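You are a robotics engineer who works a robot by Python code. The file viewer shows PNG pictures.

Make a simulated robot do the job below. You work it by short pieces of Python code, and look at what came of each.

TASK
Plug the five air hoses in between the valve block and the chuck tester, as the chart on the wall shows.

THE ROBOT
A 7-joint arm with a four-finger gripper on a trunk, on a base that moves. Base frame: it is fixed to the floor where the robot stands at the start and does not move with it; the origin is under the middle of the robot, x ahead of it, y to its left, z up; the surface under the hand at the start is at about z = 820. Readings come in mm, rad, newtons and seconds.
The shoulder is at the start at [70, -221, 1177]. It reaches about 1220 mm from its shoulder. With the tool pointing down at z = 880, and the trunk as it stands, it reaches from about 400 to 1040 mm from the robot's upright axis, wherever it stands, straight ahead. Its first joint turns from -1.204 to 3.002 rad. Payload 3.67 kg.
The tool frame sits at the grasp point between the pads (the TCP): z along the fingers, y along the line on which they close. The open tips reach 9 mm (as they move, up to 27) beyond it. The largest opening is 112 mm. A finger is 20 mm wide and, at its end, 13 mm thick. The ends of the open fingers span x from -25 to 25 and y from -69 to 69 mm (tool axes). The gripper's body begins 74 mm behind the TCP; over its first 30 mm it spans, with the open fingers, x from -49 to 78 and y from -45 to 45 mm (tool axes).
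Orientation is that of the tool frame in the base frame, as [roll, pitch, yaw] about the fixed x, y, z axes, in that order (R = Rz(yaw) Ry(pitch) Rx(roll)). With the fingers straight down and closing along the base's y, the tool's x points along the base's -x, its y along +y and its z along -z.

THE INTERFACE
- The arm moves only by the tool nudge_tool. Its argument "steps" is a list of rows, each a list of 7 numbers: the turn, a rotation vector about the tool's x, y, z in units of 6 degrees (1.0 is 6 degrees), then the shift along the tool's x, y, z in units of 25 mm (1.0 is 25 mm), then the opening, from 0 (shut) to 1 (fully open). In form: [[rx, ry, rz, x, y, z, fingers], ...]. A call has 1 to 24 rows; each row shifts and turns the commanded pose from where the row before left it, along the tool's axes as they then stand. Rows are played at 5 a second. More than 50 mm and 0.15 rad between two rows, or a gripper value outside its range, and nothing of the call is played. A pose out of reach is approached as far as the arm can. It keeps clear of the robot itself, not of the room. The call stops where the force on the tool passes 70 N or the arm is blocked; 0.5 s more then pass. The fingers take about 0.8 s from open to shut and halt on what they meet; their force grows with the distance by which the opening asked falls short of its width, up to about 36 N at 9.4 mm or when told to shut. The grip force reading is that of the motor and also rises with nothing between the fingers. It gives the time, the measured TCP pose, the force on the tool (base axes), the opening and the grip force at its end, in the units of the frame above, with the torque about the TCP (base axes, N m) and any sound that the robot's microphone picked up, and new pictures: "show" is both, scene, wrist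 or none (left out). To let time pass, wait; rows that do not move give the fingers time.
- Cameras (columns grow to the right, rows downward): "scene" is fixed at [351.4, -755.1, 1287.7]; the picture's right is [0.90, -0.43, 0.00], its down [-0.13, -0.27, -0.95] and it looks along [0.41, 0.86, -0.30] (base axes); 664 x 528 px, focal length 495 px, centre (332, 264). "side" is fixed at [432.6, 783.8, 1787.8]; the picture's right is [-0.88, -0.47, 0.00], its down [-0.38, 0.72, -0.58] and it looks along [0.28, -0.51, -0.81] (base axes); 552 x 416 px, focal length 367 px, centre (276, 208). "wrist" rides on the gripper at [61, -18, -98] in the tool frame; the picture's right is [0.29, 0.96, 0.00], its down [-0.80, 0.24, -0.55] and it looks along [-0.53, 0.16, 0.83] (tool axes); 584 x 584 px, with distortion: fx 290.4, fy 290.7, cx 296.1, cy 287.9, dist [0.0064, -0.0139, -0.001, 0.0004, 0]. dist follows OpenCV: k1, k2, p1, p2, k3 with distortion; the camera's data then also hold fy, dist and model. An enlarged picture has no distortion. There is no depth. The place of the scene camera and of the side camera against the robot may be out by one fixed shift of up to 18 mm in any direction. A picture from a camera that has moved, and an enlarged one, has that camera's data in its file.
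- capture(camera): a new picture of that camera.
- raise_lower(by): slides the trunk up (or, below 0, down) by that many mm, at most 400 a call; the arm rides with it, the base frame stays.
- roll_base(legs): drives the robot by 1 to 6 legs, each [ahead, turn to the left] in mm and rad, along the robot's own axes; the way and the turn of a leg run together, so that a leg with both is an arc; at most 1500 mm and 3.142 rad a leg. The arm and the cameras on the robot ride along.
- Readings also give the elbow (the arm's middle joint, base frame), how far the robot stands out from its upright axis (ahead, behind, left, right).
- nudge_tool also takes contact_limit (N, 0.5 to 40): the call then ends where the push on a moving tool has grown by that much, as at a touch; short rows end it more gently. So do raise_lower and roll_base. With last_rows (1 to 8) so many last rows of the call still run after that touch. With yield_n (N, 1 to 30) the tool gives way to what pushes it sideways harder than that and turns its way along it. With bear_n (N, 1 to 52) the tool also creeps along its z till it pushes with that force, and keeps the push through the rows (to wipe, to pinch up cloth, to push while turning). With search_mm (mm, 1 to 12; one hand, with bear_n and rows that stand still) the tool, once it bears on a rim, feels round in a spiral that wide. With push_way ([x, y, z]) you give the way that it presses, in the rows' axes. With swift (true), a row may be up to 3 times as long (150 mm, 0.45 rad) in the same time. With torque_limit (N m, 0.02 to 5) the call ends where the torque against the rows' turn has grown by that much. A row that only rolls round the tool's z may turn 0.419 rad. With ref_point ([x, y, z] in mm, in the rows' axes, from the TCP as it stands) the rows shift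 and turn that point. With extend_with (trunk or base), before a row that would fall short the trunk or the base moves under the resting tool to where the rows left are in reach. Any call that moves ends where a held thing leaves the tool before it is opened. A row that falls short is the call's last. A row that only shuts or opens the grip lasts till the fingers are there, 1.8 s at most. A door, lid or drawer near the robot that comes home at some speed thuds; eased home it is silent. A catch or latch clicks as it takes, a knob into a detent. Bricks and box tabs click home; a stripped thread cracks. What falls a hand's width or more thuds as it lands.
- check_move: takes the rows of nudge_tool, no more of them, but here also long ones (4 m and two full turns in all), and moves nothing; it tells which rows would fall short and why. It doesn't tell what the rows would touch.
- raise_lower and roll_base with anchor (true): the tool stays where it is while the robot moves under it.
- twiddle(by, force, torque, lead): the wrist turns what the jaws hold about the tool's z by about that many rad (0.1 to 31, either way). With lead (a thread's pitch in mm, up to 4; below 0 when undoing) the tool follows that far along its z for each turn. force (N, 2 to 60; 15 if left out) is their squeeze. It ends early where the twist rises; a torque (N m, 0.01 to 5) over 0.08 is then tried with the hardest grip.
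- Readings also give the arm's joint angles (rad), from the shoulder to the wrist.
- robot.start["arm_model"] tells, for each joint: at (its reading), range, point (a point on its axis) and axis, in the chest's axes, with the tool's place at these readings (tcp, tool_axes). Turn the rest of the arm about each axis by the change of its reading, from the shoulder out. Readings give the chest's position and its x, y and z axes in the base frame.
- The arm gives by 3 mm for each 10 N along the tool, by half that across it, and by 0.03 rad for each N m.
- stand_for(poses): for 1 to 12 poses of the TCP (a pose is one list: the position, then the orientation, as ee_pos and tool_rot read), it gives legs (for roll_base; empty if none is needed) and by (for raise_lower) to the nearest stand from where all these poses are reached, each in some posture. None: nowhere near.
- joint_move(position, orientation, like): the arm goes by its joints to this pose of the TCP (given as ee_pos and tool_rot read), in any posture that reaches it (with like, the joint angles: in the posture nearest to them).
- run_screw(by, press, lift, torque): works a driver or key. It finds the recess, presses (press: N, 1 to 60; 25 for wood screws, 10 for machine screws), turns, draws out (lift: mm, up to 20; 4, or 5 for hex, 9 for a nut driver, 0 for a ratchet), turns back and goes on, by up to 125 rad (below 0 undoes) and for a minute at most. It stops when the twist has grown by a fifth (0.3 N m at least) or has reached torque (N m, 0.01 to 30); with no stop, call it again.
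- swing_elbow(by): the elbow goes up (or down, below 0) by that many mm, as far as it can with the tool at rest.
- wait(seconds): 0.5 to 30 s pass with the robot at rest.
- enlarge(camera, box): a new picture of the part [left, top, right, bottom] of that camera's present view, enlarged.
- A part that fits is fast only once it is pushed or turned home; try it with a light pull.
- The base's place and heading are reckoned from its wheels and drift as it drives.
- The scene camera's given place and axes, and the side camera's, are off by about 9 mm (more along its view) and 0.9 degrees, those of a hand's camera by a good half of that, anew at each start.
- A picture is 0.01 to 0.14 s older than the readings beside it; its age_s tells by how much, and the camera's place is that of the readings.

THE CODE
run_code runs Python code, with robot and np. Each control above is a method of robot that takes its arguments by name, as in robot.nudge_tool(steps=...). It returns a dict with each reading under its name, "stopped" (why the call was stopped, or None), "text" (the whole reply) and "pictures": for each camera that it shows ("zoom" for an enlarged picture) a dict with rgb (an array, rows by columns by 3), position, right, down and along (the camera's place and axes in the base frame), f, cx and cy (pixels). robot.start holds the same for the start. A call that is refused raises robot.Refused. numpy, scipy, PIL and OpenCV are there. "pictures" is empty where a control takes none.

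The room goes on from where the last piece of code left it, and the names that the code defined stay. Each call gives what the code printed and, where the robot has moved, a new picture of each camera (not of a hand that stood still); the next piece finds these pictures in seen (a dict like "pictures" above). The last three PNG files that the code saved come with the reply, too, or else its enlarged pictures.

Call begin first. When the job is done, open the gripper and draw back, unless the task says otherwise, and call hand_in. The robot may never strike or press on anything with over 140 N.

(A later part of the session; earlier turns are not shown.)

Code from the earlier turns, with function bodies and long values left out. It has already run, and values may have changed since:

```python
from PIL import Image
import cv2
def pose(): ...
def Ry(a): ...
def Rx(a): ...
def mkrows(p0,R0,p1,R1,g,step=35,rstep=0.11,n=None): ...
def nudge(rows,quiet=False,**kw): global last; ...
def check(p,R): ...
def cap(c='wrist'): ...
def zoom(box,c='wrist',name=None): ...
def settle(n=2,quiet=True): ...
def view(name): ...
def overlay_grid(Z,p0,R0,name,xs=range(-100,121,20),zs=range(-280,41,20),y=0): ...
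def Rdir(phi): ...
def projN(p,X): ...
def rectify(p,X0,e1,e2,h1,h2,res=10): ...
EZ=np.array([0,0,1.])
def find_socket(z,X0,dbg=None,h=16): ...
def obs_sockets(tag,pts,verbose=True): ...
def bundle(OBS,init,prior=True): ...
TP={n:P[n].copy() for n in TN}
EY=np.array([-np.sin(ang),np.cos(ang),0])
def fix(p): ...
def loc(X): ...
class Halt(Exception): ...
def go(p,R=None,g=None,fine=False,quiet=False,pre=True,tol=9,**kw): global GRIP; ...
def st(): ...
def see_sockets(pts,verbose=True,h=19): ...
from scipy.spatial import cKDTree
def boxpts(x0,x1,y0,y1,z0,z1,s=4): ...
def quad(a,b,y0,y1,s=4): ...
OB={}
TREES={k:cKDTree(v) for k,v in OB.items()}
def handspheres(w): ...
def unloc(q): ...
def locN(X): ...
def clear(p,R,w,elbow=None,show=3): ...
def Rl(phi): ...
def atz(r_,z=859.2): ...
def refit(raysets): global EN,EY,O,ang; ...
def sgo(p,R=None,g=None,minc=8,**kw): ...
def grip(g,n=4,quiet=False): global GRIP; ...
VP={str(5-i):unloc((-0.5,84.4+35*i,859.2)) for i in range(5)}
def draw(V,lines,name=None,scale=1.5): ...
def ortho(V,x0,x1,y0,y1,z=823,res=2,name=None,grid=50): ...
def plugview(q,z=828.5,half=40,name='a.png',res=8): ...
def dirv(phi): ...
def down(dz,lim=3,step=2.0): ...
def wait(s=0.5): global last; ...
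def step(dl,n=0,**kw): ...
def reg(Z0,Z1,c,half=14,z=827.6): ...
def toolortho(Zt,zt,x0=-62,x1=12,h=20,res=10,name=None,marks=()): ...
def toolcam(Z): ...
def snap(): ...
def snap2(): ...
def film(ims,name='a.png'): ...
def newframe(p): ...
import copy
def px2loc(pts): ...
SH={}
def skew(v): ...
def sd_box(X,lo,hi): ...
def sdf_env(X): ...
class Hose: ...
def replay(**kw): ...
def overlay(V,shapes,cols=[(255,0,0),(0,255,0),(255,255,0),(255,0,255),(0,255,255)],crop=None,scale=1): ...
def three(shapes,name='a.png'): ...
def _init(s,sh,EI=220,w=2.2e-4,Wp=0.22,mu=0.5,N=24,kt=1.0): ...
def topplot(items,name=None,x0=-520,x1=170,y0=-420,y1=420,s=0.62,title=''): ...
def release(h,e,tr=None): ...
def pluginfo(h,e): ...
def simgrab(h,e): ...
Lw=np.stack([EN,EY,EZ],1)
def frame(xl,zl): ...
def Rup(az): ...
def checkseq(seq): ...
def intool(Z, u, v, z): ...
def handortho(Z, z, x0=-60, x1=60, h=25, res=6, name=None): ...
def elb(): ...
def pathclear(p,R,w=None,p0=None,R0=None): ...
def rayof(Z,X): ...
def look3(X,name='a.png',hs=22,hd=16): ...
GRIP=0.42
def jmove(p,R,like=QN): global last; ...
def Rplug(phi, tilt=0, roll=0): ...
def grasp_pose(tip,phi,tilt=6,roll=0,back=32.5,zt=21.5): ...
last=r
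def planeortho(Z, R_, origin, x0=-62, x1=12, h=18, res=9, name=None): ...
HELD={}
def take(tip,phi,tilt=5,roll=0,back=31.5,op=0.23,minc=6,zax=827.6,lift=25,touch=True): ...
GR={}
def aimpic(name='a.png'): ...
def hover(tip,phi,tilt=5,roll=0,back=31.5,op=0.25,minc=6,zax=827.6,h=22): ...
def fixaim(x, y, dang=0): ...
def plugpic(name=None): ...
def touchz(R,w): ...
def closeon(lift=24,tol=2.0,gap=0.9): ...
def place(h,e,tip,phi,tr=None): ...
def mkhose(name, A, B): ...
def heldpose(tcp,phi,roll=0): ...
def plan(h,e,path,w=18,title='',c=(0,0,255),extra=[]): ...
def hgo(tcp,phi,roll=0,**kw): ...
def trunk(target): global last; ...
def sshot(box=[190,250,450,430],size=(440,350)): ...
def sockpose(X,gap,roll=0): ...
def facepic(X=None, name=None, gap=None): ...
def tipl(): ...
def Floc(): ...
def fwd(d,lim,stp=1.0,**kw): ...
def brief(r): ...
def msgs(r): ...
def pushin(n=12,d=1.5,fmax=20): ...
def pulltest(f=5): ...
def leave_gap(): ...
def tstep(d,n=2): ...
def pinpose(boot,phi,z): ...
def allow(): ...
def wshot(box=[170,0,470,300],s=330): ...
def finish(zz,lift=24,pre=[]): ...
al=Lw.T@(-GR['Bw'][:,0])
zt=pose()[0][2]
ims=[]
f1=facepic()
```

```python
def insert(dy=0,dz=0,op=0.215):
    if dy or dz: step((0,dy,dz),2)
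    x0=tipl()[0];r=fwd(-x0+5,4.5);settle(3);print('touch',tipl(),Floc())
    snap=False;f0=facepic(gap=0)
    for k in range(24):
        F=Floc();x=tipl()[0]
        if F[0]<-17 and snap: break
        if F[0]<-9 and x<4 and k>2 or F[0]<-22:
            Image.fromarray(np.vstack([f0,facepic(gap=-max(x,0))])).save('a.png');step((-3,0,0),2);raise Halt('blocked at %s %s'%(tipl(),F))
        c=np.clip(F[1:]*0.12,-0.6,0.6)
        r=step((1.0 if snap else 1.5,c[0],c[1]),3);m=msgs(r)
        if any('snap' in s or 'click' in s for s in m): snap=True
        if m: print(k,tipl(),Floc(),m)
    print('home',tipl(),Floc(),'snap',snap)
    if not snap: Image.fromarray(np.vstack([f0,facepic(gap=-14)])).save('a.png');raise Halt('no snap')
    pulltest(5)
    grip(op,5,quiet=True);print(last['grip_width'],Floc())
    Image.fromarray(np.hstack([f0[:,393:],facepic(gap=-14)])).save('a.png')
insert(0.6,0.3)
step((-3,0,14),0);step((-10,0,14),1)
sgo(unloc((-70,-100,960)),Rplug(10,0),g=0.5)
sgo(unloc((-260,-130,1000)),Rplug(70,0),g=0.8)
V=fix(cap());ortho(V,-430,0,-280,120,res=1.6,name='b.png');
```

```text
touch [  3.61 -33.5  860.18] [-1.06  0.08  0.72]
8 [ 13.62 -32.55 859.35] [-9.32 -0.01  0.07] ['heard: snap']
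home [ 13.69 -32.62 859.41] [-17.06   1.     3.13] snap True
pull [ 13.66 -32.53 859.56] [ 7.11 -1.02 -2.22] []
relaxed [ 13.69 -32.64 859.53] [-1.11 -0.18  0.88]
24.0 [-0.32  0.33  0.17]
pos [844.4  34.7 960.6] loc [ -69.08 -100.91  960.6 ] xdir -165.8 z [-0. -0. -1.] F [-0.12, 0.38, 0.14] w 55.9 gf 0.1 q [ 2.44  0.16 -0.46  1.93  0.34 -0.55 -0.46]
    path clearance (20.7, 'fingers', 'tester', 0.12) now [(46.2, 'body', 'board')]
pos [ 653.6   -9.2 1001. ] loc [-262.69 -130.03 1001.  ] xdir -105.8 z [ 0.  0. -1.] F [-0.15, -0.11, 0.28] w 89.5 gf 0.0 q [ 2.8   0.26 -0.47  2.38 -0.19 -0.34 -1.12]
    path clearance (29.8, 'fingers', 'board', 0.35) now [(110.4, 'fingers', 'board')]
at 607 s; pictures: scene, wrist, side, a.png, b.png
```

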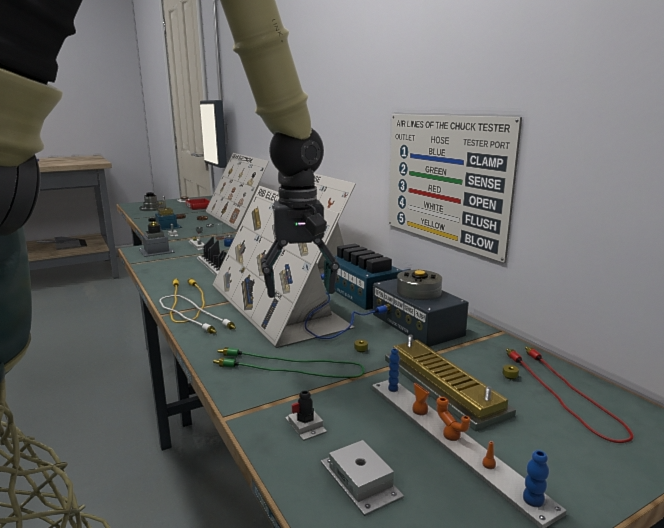

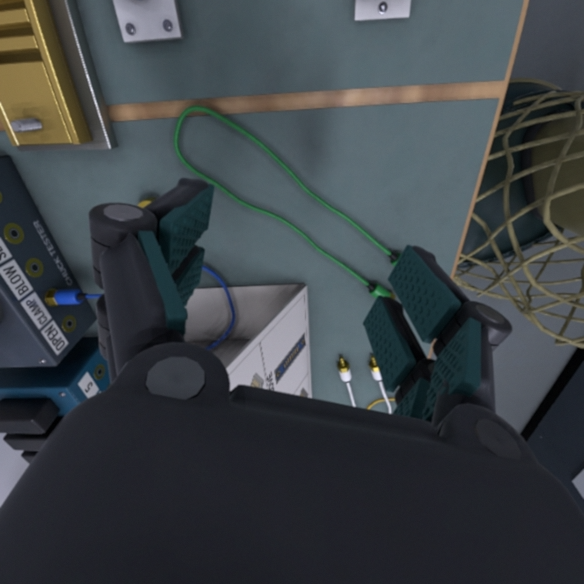

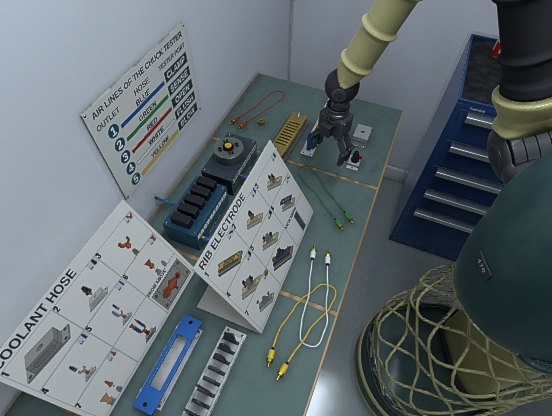

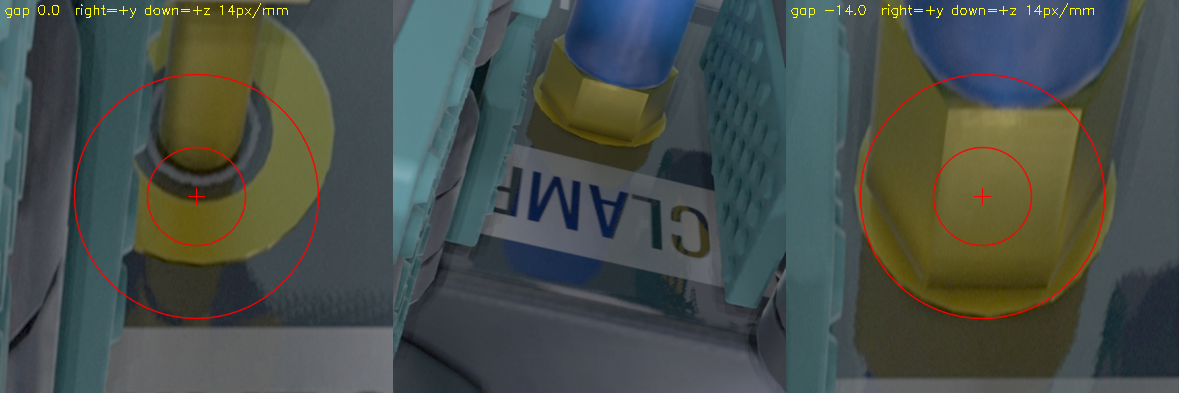

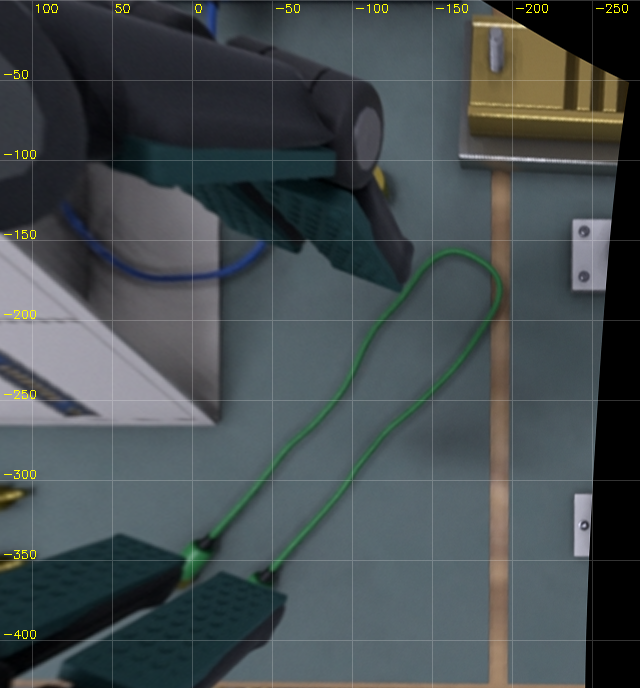

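```python
OB['plugs']=np.vstack([boxpts(-37,0,216,233,851,868),boxpts(-37,0,-44,-27,851,868)]);TREES['plugs']=cKDTree(OB['plugs'])
KW=dict(EI=150,w=1.4e-4,Wp=0.27,mu=0.5)
def sideplot(tr,s=0.62):
    im=np.full((427,300,3),245,np.uint8)
    for X in tr[::8]+tr[-1:]:
        cv2.polylines(im,[np.stack([(200-X[:,1])*0.5,(1560-X[:,2])*0.55],1).astype(np.int32)],False,(120,160,120),1)
    return im
h=Hose(SH['green'],**KW)
for i in range(3): h.solve()
print(h.L,pluginfo(h,0),pluginfo(h,-1))
h.grab(-1);tr=[]
for q,phi in[((-355,-50,1050),139),((-300,-90,1250),120),((-280,-100,1400),90),((-270,-110,1450),75),((-250,-190,1450),75)]:
    h.to(-1,q,phi,tr);X=h.nodes();print(q,X[0],X[:,2].min().round(),'apex',X[13])
i1=topplot([(tr,(0,160,0))]);s1=sideplot(tr);Hg=copy.deepcopy(h)
tr=[]
for q,phi in[((-250,-190,1385),75),((-230,-150,1340),75),((-140,-110,1200),75),((-55,-70,1080),75),((-48,0,1000),75),((-48,80,975),75),((-50,170,960),70),((-54,182,905),45),((-52,189.4,880),0)]:
    h.to(-1,q,phi,tr);X=h.nodes();print(q,X[0],round(pluginfo(h,0)[1]),'apex',X[13])
Image.fromarray(np.hstack([i1,s1,topplot([(tr,(0,160,0))])])).save('a.png')
```

```text
506.85936029656347 (array([-370.82,   20.32,  827.35]), 137.42000969865865) (array([-398.06,  -11.44,  827.35]), 137.84092095456302)
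(-355, -50, 1050) [-371.19   20.23  827.31] 823.0 apex [-270.51 -214.25  869.24]
(-300, -90, 1250) [-368.98   22.43  826.95] 827.0 apex [-251.09 -163.66 1001.38]
(-280, -100, 1400) [-297.23  -97.35  820.72] 821.0 apex [-293.97 -102.76 1122.84]
(-270, -110, 1450) [-274.65 -130.39  880.41] 880.0 apex [-289.46 -126.75 1181.2 ]
(-250, -190, 1450) [-255.11 -207.18  879.83] 880.0 apex [-269.31 -207.22 1180.63]
(-250, -190, 1385) [-259.13 -217.53  820.26] 173 apex [-277.96 -211.67 1119.77]
(-230, -150, 1340) [-260.76 -218.99  821.43] -140 apex [-259.04 -178.3  1079.62]
(-140, -110, 1200) [-263.92 -215.89  827.2 ] -160 apex [-209.82  -89.    971.33]
(-55, -70, 1080) [-264.04 -215.93  827.33] -161 apex [-58.51 -30.18 848.22]
(-48, 0, 1000) [-264.05 -216.12  827.29] -160 apex [-85.97 -21.75 824.55]
(-48, 80, 975) [-263.98 -216.42  827.27] -160 apex [-86.14 -21.52 822.22]
(-50, 170, 960) [-263.94 -216.61  827.2 ] -159 apex [-84.17 -20.05 822.06]
(-54, 182, 905) [-263.94 -216.72  827.18] -159 apex [-84.38 -20.29 821.  ]
(-52, 189.4, 880) [-263.89 -216.94  827.17] -159 apex [-84.57 -20.43 821.04]
at 607 s; pictures: a.png
```

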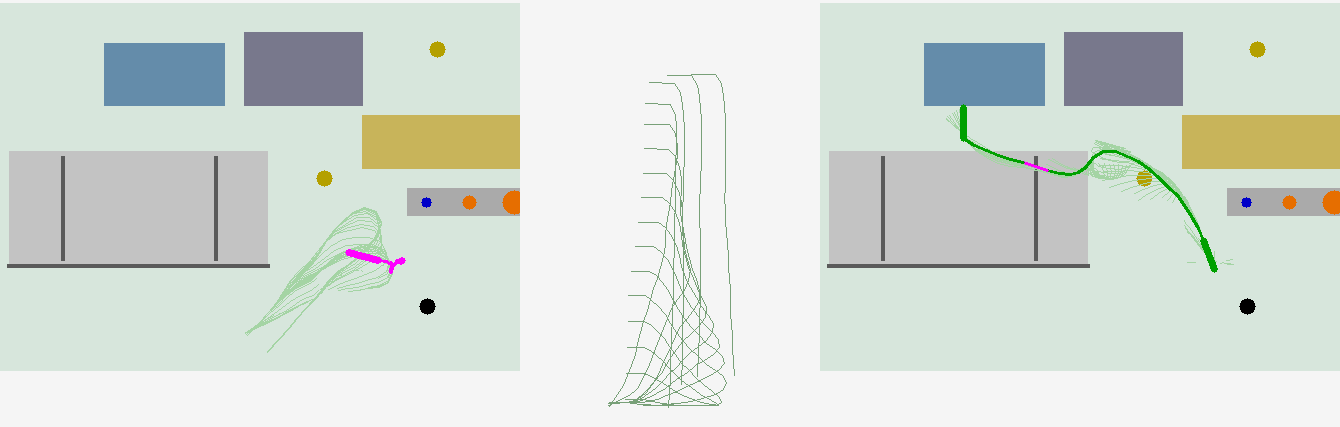

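```python
def trial(h0,e,path,c=(0,160,0),title=''):
    h=copy.deepcopy(h0);tr=[]
    for q,phi in path: h.to(e,q,phi,tr)
    t_,ph=pluginfo(h,-1-e);print(title,'free plug',t_,round(ph))
    return h,topplot([(tr,c)],title=title,x0=-470,x1=100,y0=-340,y1=300,s=0.62)
GAP=lambda y:[((-60,-90,975),68),((-48,-20,975),75),((-48,80,975),75),((-50,max(y-25,150),960),70),((-54,y-8,905),45),((-52,y,880),0)]
ims=[]
for nm,pth in dict(a=[((-215,-170,1450),10),((-215,-170,1385),10),((-250,-130,1330),10),((-260,-100,1200),10),((-230,-100,1050),10),((-130,-100,980),30)],
                   b=[((-215,-170,1450),-20),((-215,-170,1385),-20),((-260,-150,1330),-20),((-280,-100,1150),-20),((-230,-100,1000),0),((-130,-100,980),30)],
                   c=[((-215,-170,1450),40),((-215,-170,1385),40),((-250,-130,1330),40),((-260,-100,1200),40),((-230,-100,1050),40),((-130,-100,980),45)]).items():
    h,im=trial(Hg,-1,pth+GAP(189.4),title=nm);ims.append(im)
Image.fromarray(np.hstack(ims)).save('a.png')
```

```text
a free plug [-241.24 -191.79  827.3 ] -47
b free plug [-238.58 -174.29  827.34] -41
c free plug [-236.9  -198.85  827.28] -40
at 607 s; pictures: a.png
```

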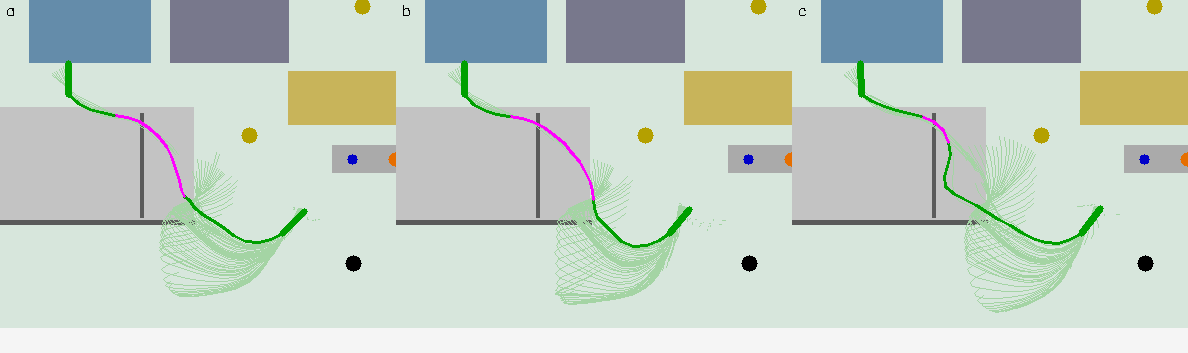

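```python
trunk(60)
sgo(unloc((-345,-60,950)),Rplug(139,0),g=0.25);elb()
hover((-395,-14),139,tilt=5,roll=0,back=31.5,op=0.25,h=24);elb();print(allow())
```

```text
pos [566.4  56.2 951. ] loc [-344.6   -58.12  951.  ] xdir -37.0 z [ 0. -0. -1.] F [-0.19, -0.16, -0.06] w 27.7 gf 0.0 q [ 2.3   0.12 -0.3   2.49 -0.64  0.23 -1.62]
    path clearance (73.1, 'fingers', 'board', 0.5) now [(100.0, 'fingers', 'board')]
elbow [-305.63   18.11 1646.5 ] [(100.0, 'fingers', 'board'), (125.9, 'cam', 'board')] trunk [-780.0, 60.0]
pos [550.1  68.8 873.1] loc [-359.89  -44.31  873.1 ] xdir -36.5 z [ 0.07 -0.05 -1.  ] F [0.4, -0.19, -0.07] w 27.7 gf 0.0 q [ 2.04 -0.07 -0.27  2.45 -0.45  0.47 -1.62]
    path clearance (75.1, 'fingers', 'board', 1.0) now [(73.7, 'fingers', 'board')]
at grasp (68.3, 'fingers', 'board', 1.0)
elbow [-285.63  138.53 1533.9 ] [(73.7, 'fingers', 'board'), (104.2, 'cam', 'board')] trunk [-780.0, 60.0]
["joints allow a turn about the tool's z of: [6.283, -1.92]"]
at 616 s; pictures: scene, wrist, side, a.png
```

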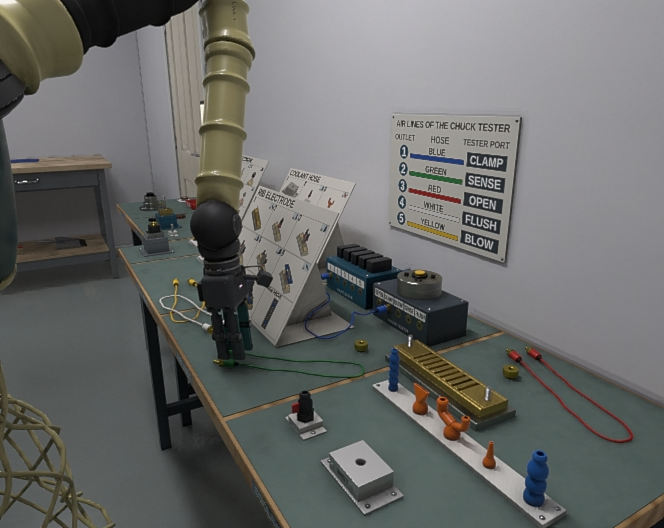

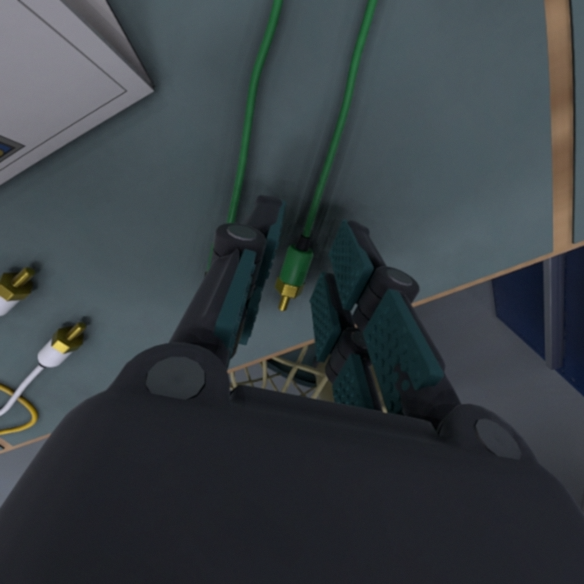

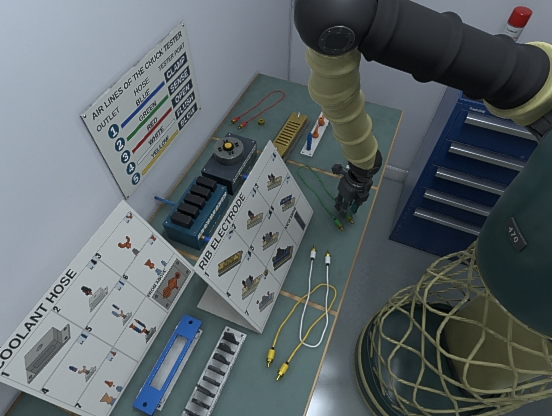

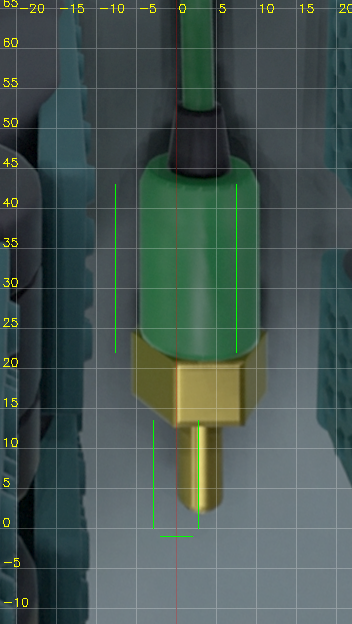

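```python
fixaim(2.8,3.0,-0.3)
closeon();elb()
def chk(path): return checkseq([heldpose(*w) for w in path])
print(chk([((-340,-55,950),135),((-290,-80,1050),125),((-260,-100,1250),110),((-240,-120,1400),80),((-215,-165,1450),30)]))
```

```text
t 620.6 F [0.2, 0.3, 0.9] ['stopped in row 13: the force on the tool changed by as much as was asked; the commanded pose now lies on the r']
touch z 850.3 planned 849.7 [0.2, 0.3, 0.9]
pos [549.6  65.2 849.3] loc [-360.66  -47.86  849.3 ] xdir -36.0 z [ 0.07 -0.05 -1.  ] F [-0.05, 0.13, -0.1] w 17.6 gf 35.4 q [ 1.98 -0.07 -0.28  2.42 -0.45  0.51 -1.62]
pos [549.2  64.1 875.9] loc [-361.15  -48.92  875.9 ] xdir -36.0 z [ 0.07 -0.05 -1.  ] F [0.36, 0.07, -0.05] w 17.6 gf 35.7 q [ 2.04 -0.07 -0.29  2.46 -0.47  0.48 -1.61]
tip in tool [-46.41   1.3   19.08]
elbow [-282.5   138.69 1537.5 ] [(81.3, 'fingers', 'board'), (107.8, 'cam', 'board')] trunk [-780.0, 60.0]
(7, 'every row is in reach')
at 627 s; pictures: scene, wrist, side, a.png
```

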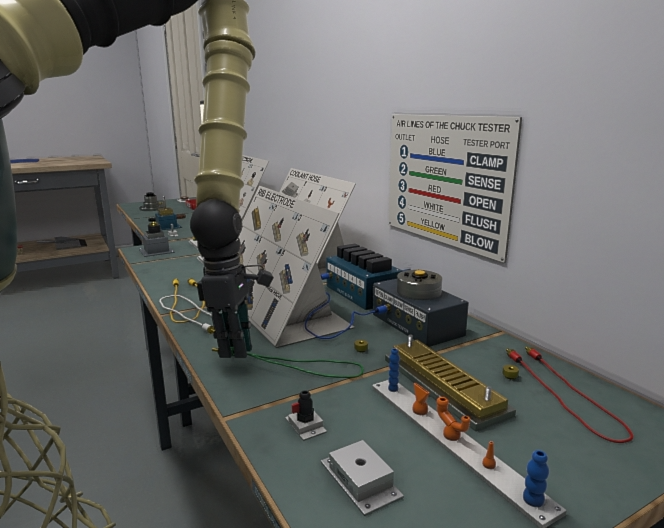

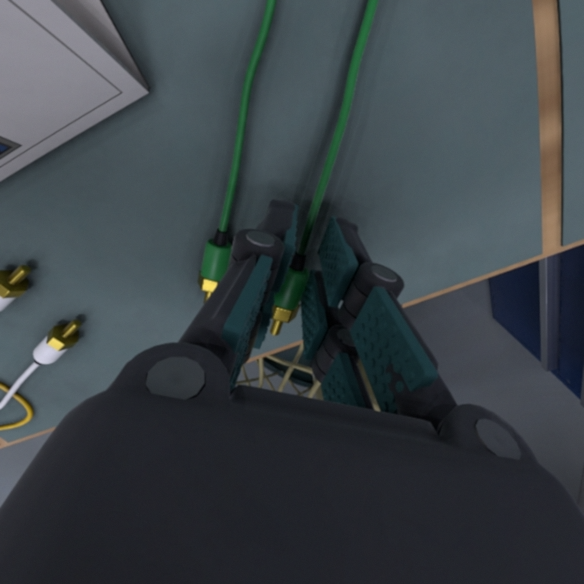

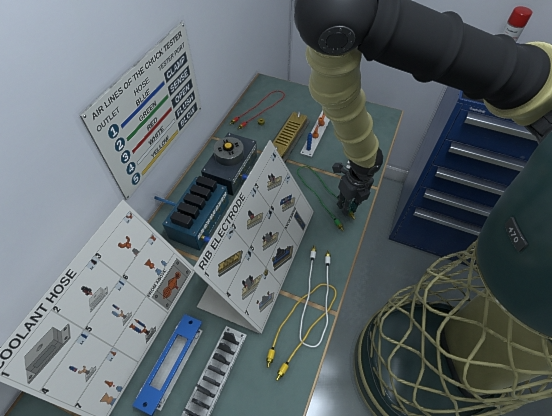

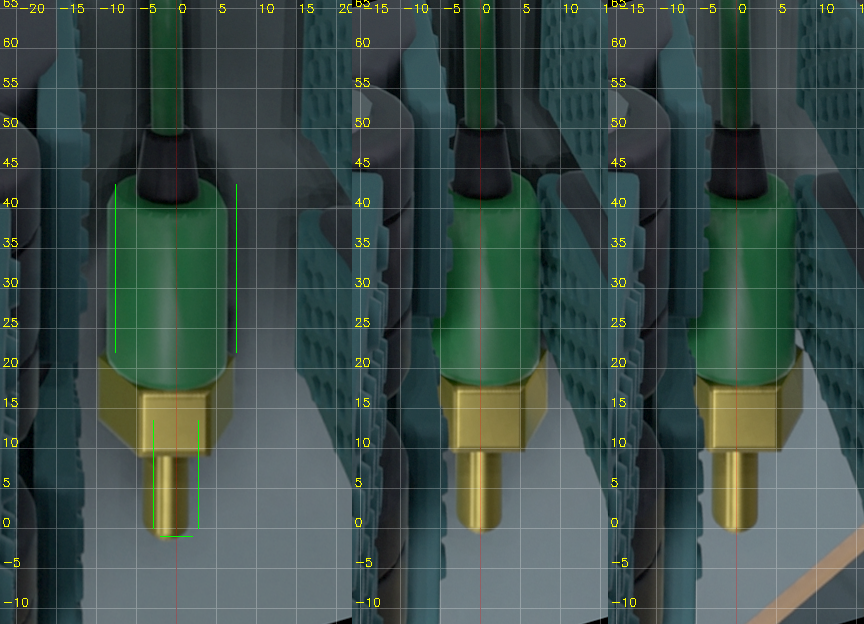

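```python
def tall(): return cv2.resize(zoom([130,60,470,430],'scene')['rgb'][:,70:594],(347,350),interpolation=cv2.INTER_AREA)
def q_(): print(loc(pose()[0]),'elbow',loc(last['elbow']),np.array(last['joint angles']),Floc())
ims=[]
for q,phi in[((-345,-55,950),137),((-305,-75,1050),130),((-280,-90,1150),120),((-265,-100,1260),110)]:
    hgo(q,phi,quiet=True,step=12);q_();ims.append(tall())
Image.fromarray(np.hstack(ims)).save('a.png')
```

```text
[-344.78  -55.2   950.3 ] elbow [-316.81   86.57 1632.4 ] [ 2.25 -0.01 -0.3   2.51 -0.56  0.33 -1.58] [ 0.33 -0.32 -0.18]
[-304.91  -74.02 1050.6 ] elbow [-393.3   -32.81 1747.4 ] [ 2.57  0.13 -0.33  2.5  -0.63 -0.01 -1.53] [ 0.1   0.34 -0.18]
[-279.91  -90.69 1148.5 ] elbow [-488.99 -129.24 1804.4 ] [ 2.85  0.22 -0.35  2.44 -0.52 -0.36 -1.54] [ 0.23 -0.15 -0.19]
[-263.6  -101.47 1260.  ] elbow [-593.2   -36.76 1837.9 ] [ 2.96 -0.04 -0.48  2.35  0.07 -0.62 -1.99] [ 0.25  0.16 -0.06]
at 638 s; pictures: scene, wrist, side, a.png
```

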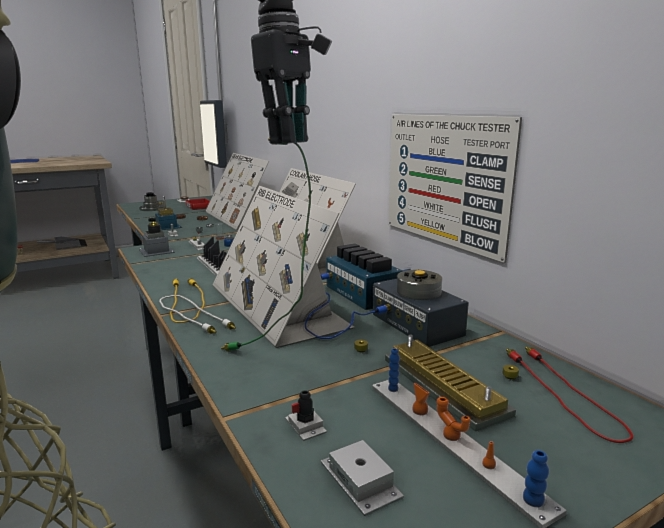

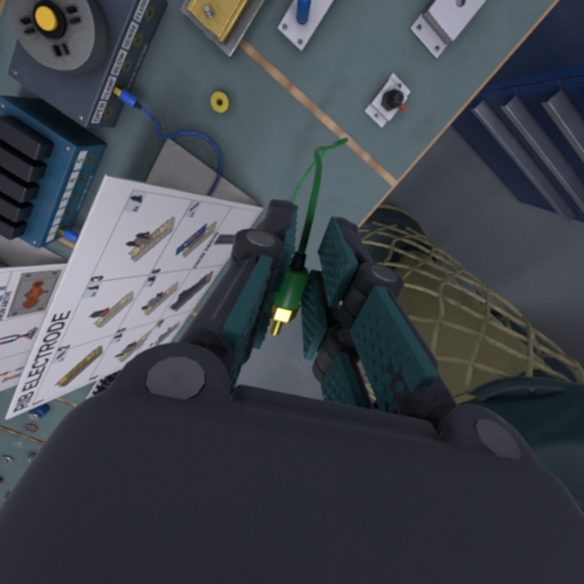

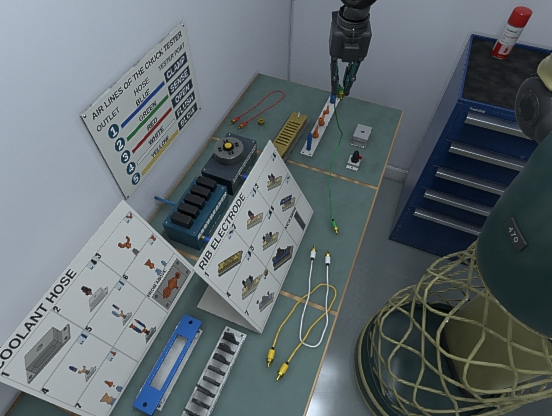

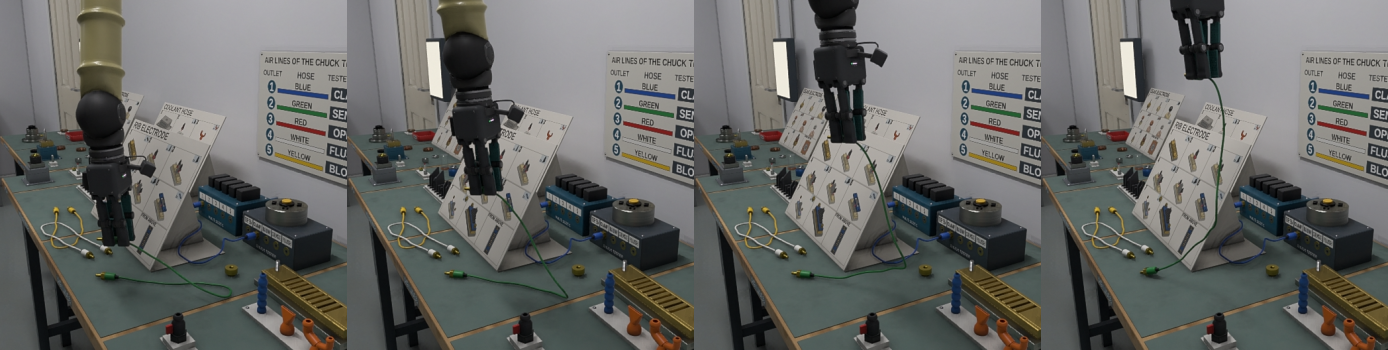

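```python
r=robot.raise_lower(by=50,contact_limit=10);last=r;q_()
ims=[tall()]
for q,phi in[((-255,-110,1350),95),((-245,-120,1395),75),((-235,-130,1430),55),((-222,-150,1445),30)]:
    hgo(q,phi,quiet=True,step=5,rstep=0.04);wait(1.5);q_();ims.append(tall())
wait(10);print(Floc())
Image.fromarray(np.hstack(ims[1:])).save('a.png')
```

```text
[-264.07 -101.13 1309.6 ] elbow [-593.01  -31.66 1884.2 ] [ 2.96 -0.04 -0.48  2.35  0.07 -0.63 -2.  ] [-0.44  0.84 -0.4 ]
[-254.88 -110.67 1349.8 ] elbow [-613.17   -4.33 1886.4 ] [ 2.96 -0.12 -0.55  2.29  0.15 -0.75 -1.84] [ 0.11 -0.07 -0.31]
[-246.39 -120.25 1395.8 ] elbow [-620.95   41.7  1878.4 ] [ 2.93 -0.21 -0.65  2.21  0.26 -0.92 -1.63] [-0.12  0.19 -0.54]
[-235.39 -129.82 1431.  ] elbow [-609.03   71.47 1866.  ] [ 2.88 -0.26 -0.75  2.13  0.34 -1.05 -1.4 ] [-0.26  0.24 -0.54]
[-221.31 -148.86 1443.3 ] elbow [-583.57   79.14 1859.1 ] [ 2.82 -0.26 -0.84  2.07  0.38 -1.13 -1.05] [ 0.31  0.07 -0.42]
[ 0.02  0.03 -0.48]
at 670 s; pictures: scene, wrist, side, a.png
```

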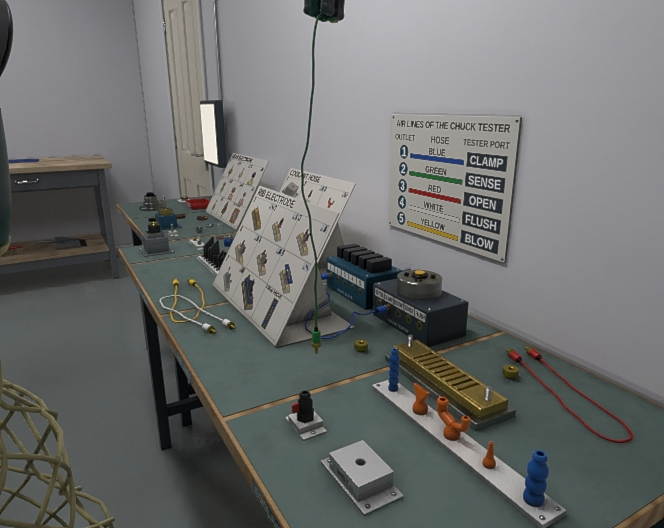

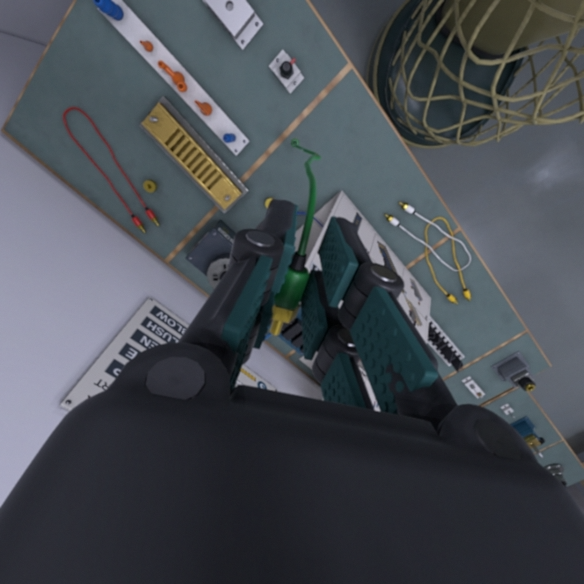

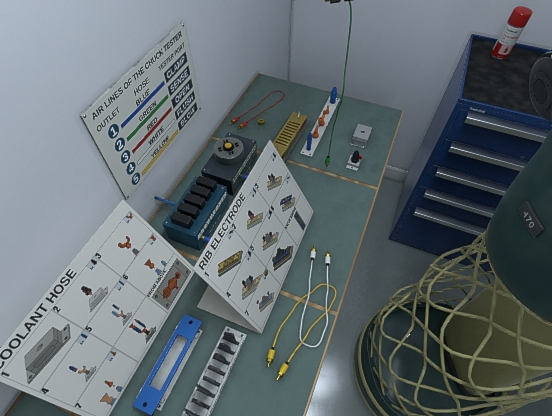

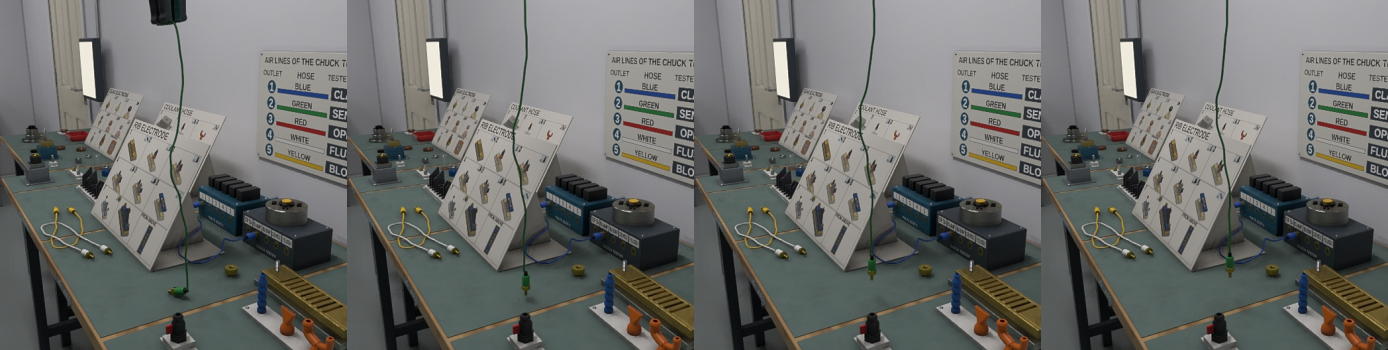

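```python
ims=[]
def mid(): return cv2.resize(zoom([210,230,430,420],'scene')['rgb'][:,26:638],(347,300),interpolation=cv2.INTER_AREA)
for q,phi in[((-200,-175,1400),25),((-205,-170,1380),25),((-240,-135,1345),25),((-265,-105,1290),25),((-270,-100,1190),25)]:
    hgo(q,phi,quiet=True,step=6,rstep=0.04);wait(1);q_();ims.append(mid())
Image.fromarray(np.hstack(ims[1:])).save('a.png')
```

```text
[-200.09 -175.47 1400.5 ] elbow [-535.39   62.69 1850.2 ] [ 2.76 -0.19 -0.86  2.07  0.4  -1.05 -1.01] [-0.11  0.08 -0.51]
[-204.61 -171.61 1379.1 ] elbow [-532.91   66.21 1847.  ] [ 2.74 -0.19 -0.85  2.1   0.43 -1.01 -1.01] [ 0.06  0.04 -0.34]
[-238.85 -135.67 1346.9 ] elbow [-549.54   87.35 1844.8 ] [ 2.75 -0.24 -0.78  2.21  0.48 -0.94 -1.01] [-0.14  0.08 -0.21]
[-266.31 -101.56 1288.  ] elbow [-542.48   99.54 1837.5 ] [ 2.73 -0.25 -0.69  2.31  0.56 -0.8  -1.01] [ 0.02  0.03 -0.14]
[-269.52 -101.62 1192.  ] elbow [-460.3    75.26 1812.4 ] [ 2.6  -0.12 -0.59  2.36  0.67 -0.57 -1.08] [-0.1   0.11 -0.64]
at 690 s; pictures: scene, wrist, side, a.png
```

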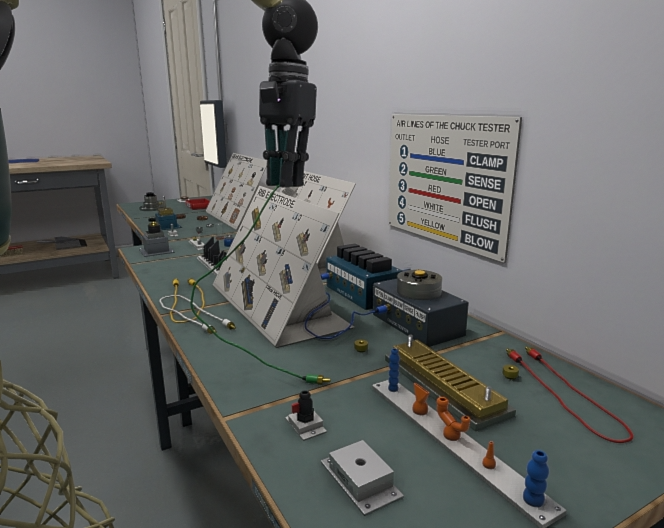

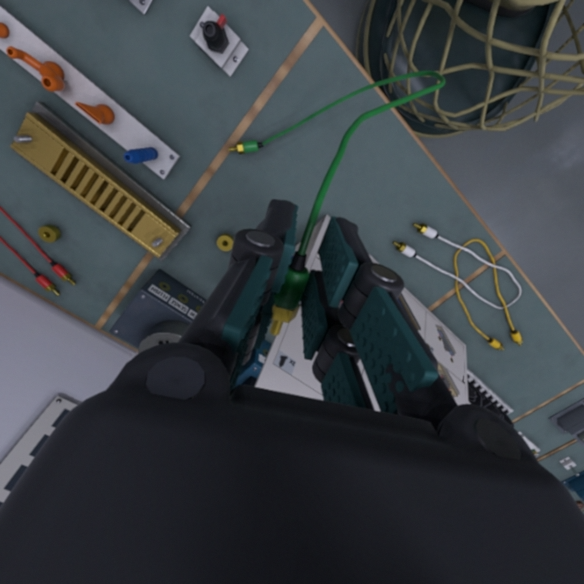

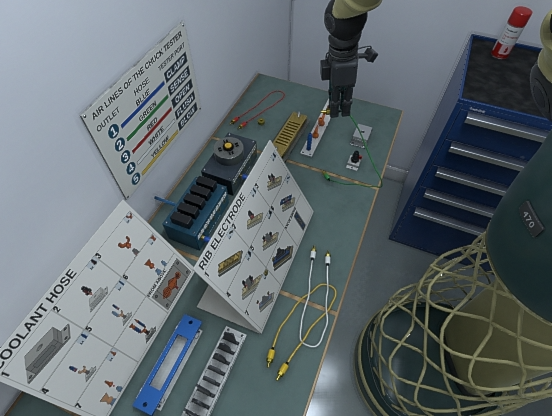

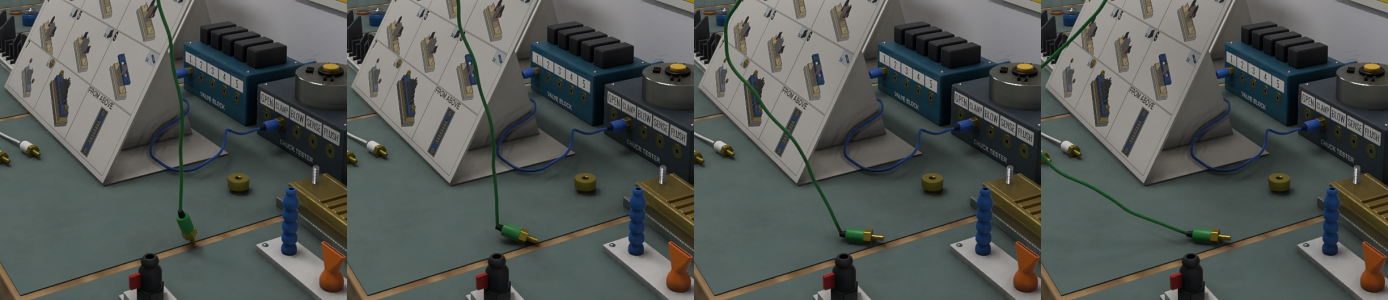

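```python
def mid(): return cv2.resize(zoom([180,240,440,440],'scene')['rgb'],(377,300),interpolation=cv2.INTER_AREA)
ims=[]
for q,phi in[((-225,-105,1060),25),((-130,-110,975),35),((-60,-90,975),68),((-48,-20,975),75),((-48,80,975),75)]:
    hgo(q,phi,quiet=True,step=9,rstep=0.05);q_();ims.append(mid())
elb()
Image.fromarray(np.hstack(ims[1:])).save('a.png')
```

```text
[-223.61 -104.55 1058.6 ] elbow [-331.49   18.4  1731.3 ] [ 2.37  0.09 -0.47  2.24  0.77 -0.34 -1.14] [ 0.07 -0.09 -0.26]
[-130.15 -109.95  974.9 ] elbow [-262.85   17.62 1637.8 ] [ 2.16  0.15 -0.44  1.97  0.69 -0.38 -1.2 ] [ 0.35  0.15 -0.27]
[-61.91 -87.32 974.3 ] elbow [-253.27   11.77 1622.8 ] [ 2.13  0.17 -0.39  1.82  0.45 -0.4  -1.5 ] [-0.43 -0.26 -0.22]
[-49.53 -21.58 974.7 ] elbow [-264.64   63.3  1619.3 ] [ 2.11  0.07 -0.35  1.77  0.44 -0.43 -1.5 ] [ 0.12 -0.22 -0.05]
[-47.7   81.49 975.1 ] elbow [-291.65  139.7  1605.8 ] [ 2.08 -0.07 -0.3   1.71  0.48 -0.5  -1.38] [ 0.01  0.15 -0.22]
elbow [-291.65  139.7  1605.8 ] [(21.2, 'body', 'board'), (41.2, 'fingers', 'board')] trunk [-830.0, 10.0]
at 707 s; pictures: scene, wrist, side, a.png
```

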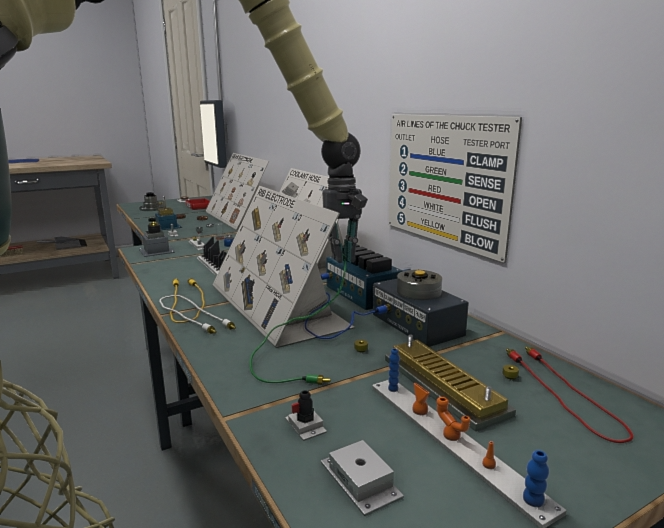

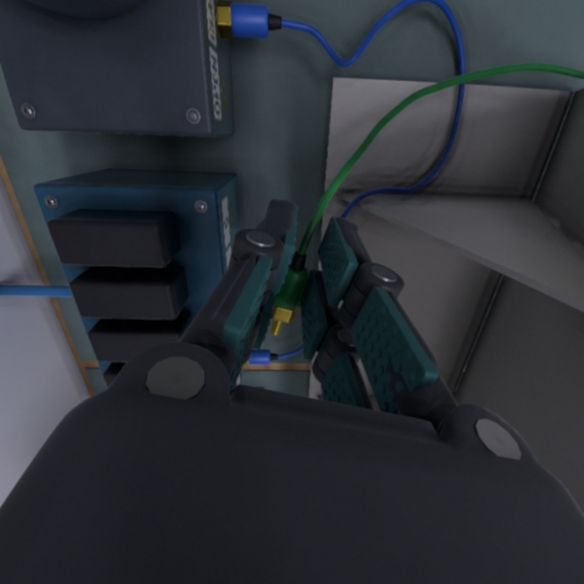

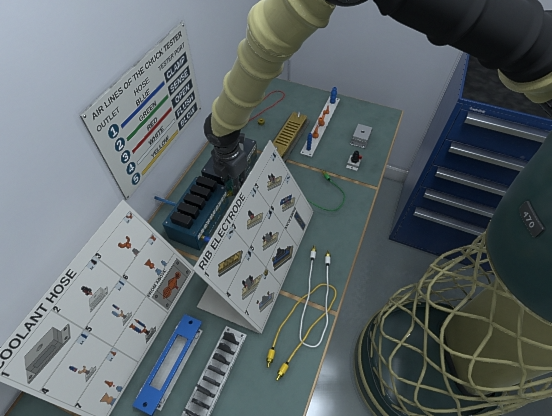

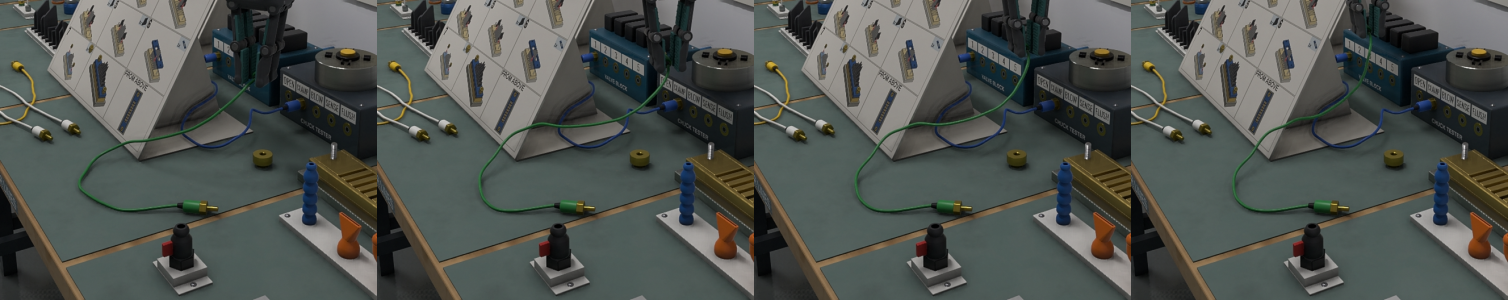

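```python
hgo((-50,165,960),70,quiet=True);q_()
hgo((-54,182,915),40,quiet=True);q_()
p,R=sockpose(VP['2'],6);sgo(p+EZ*20,R,step=8,rstep=0.06);elb()
V=fix(cap());ortho(V,-130,10,60,280,z=855,res=3,name='a.png',grid=25);
```

```text
[-48.01 163.45 960.7 ] elbow [-314.37  191.19 1580.6 ] [ 2.03 -0.19 -0.29  1.62  0.54 -0.57 -1.21] [-0.09  0.11 -0.48]
[-55.17 181.15 915.  ] elbow [-314.66  221.2  1531.5 ] [ 1.94 -0.24 -0.34  1.56  0.71 -0.62 -0.79] [ 0.17 -0.15 -0.55]
pos [841.7 325.7 901.6] loc [-49.42 189.44 901.6 ] xdir -175.5 z [-0.09 -0.01 -1.  ] F [0.11, 0.17, 0.07] w 17.6 gf 36.0 q [ 1.91 -0.23 -0.35  1.52  0.81 -0.65 -0.17]
    path clearance (10.7, 'fingers', 'plugs', 1.0) now [(9.2, 'fingers', 'plugs')]
elbow [-306.37  215.55 1513.9 ] [(9.2, 'fingers', 'plugs'), (20.2, 'cam', 'board')] trunk [-830.0, 10.0]
at 716 s; pictures: scene, wrist, side, a.png
```

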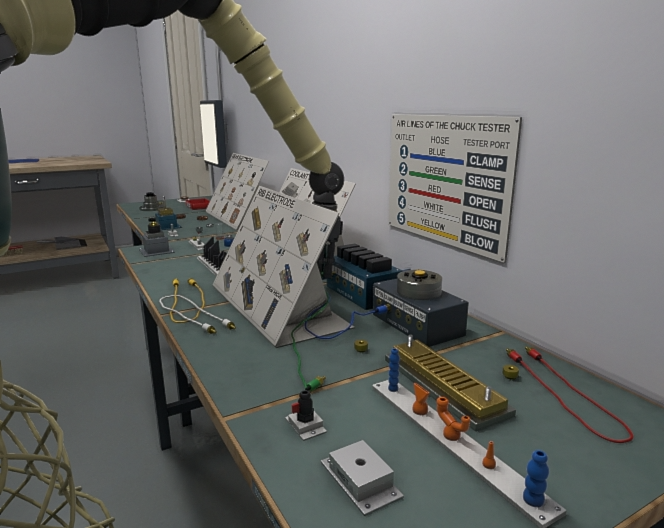

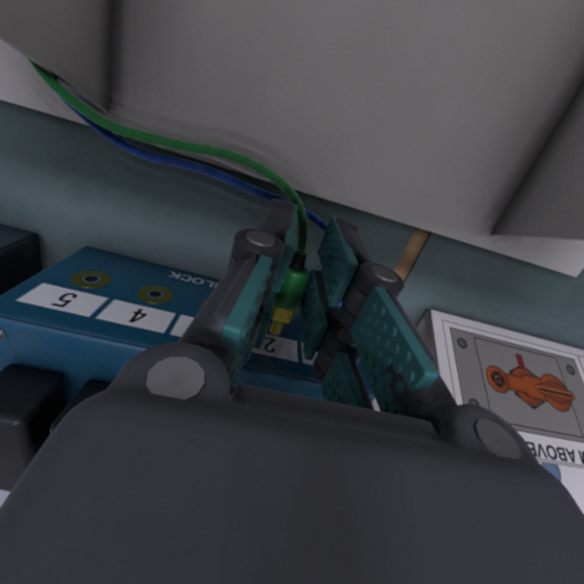

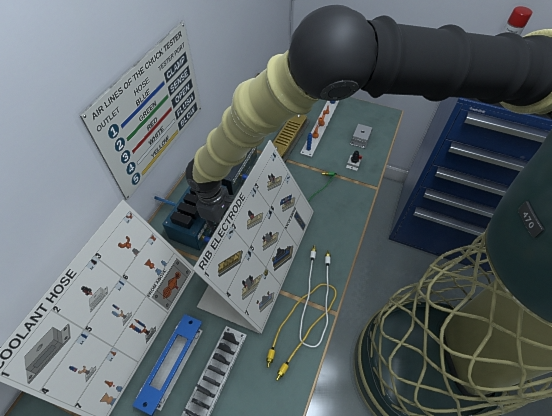

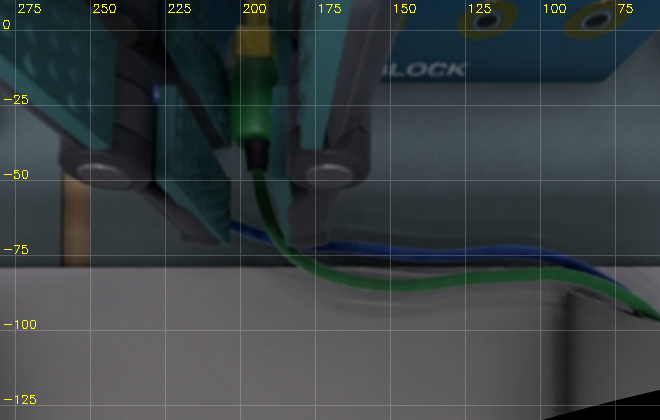

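```python
def lower_to(X,gap=5,roll=0):
    p,R=sockpose(X,gap,roll);p0,R0=pose()
    r=nudge(mkrows(p0,R0,p,R,GRIP,step=2.5),quiet=True,contact_limit=5);settle(3);print(tipl(),Floc())
    return facepic(name='a.png')
lower_to(VP['2']+EY*1.2);
```

```text
[ -7.19 190.36 860.33] [0.15 0.06 0.06]
at 719 s; pictures: scene, wrist, side, a.png
```

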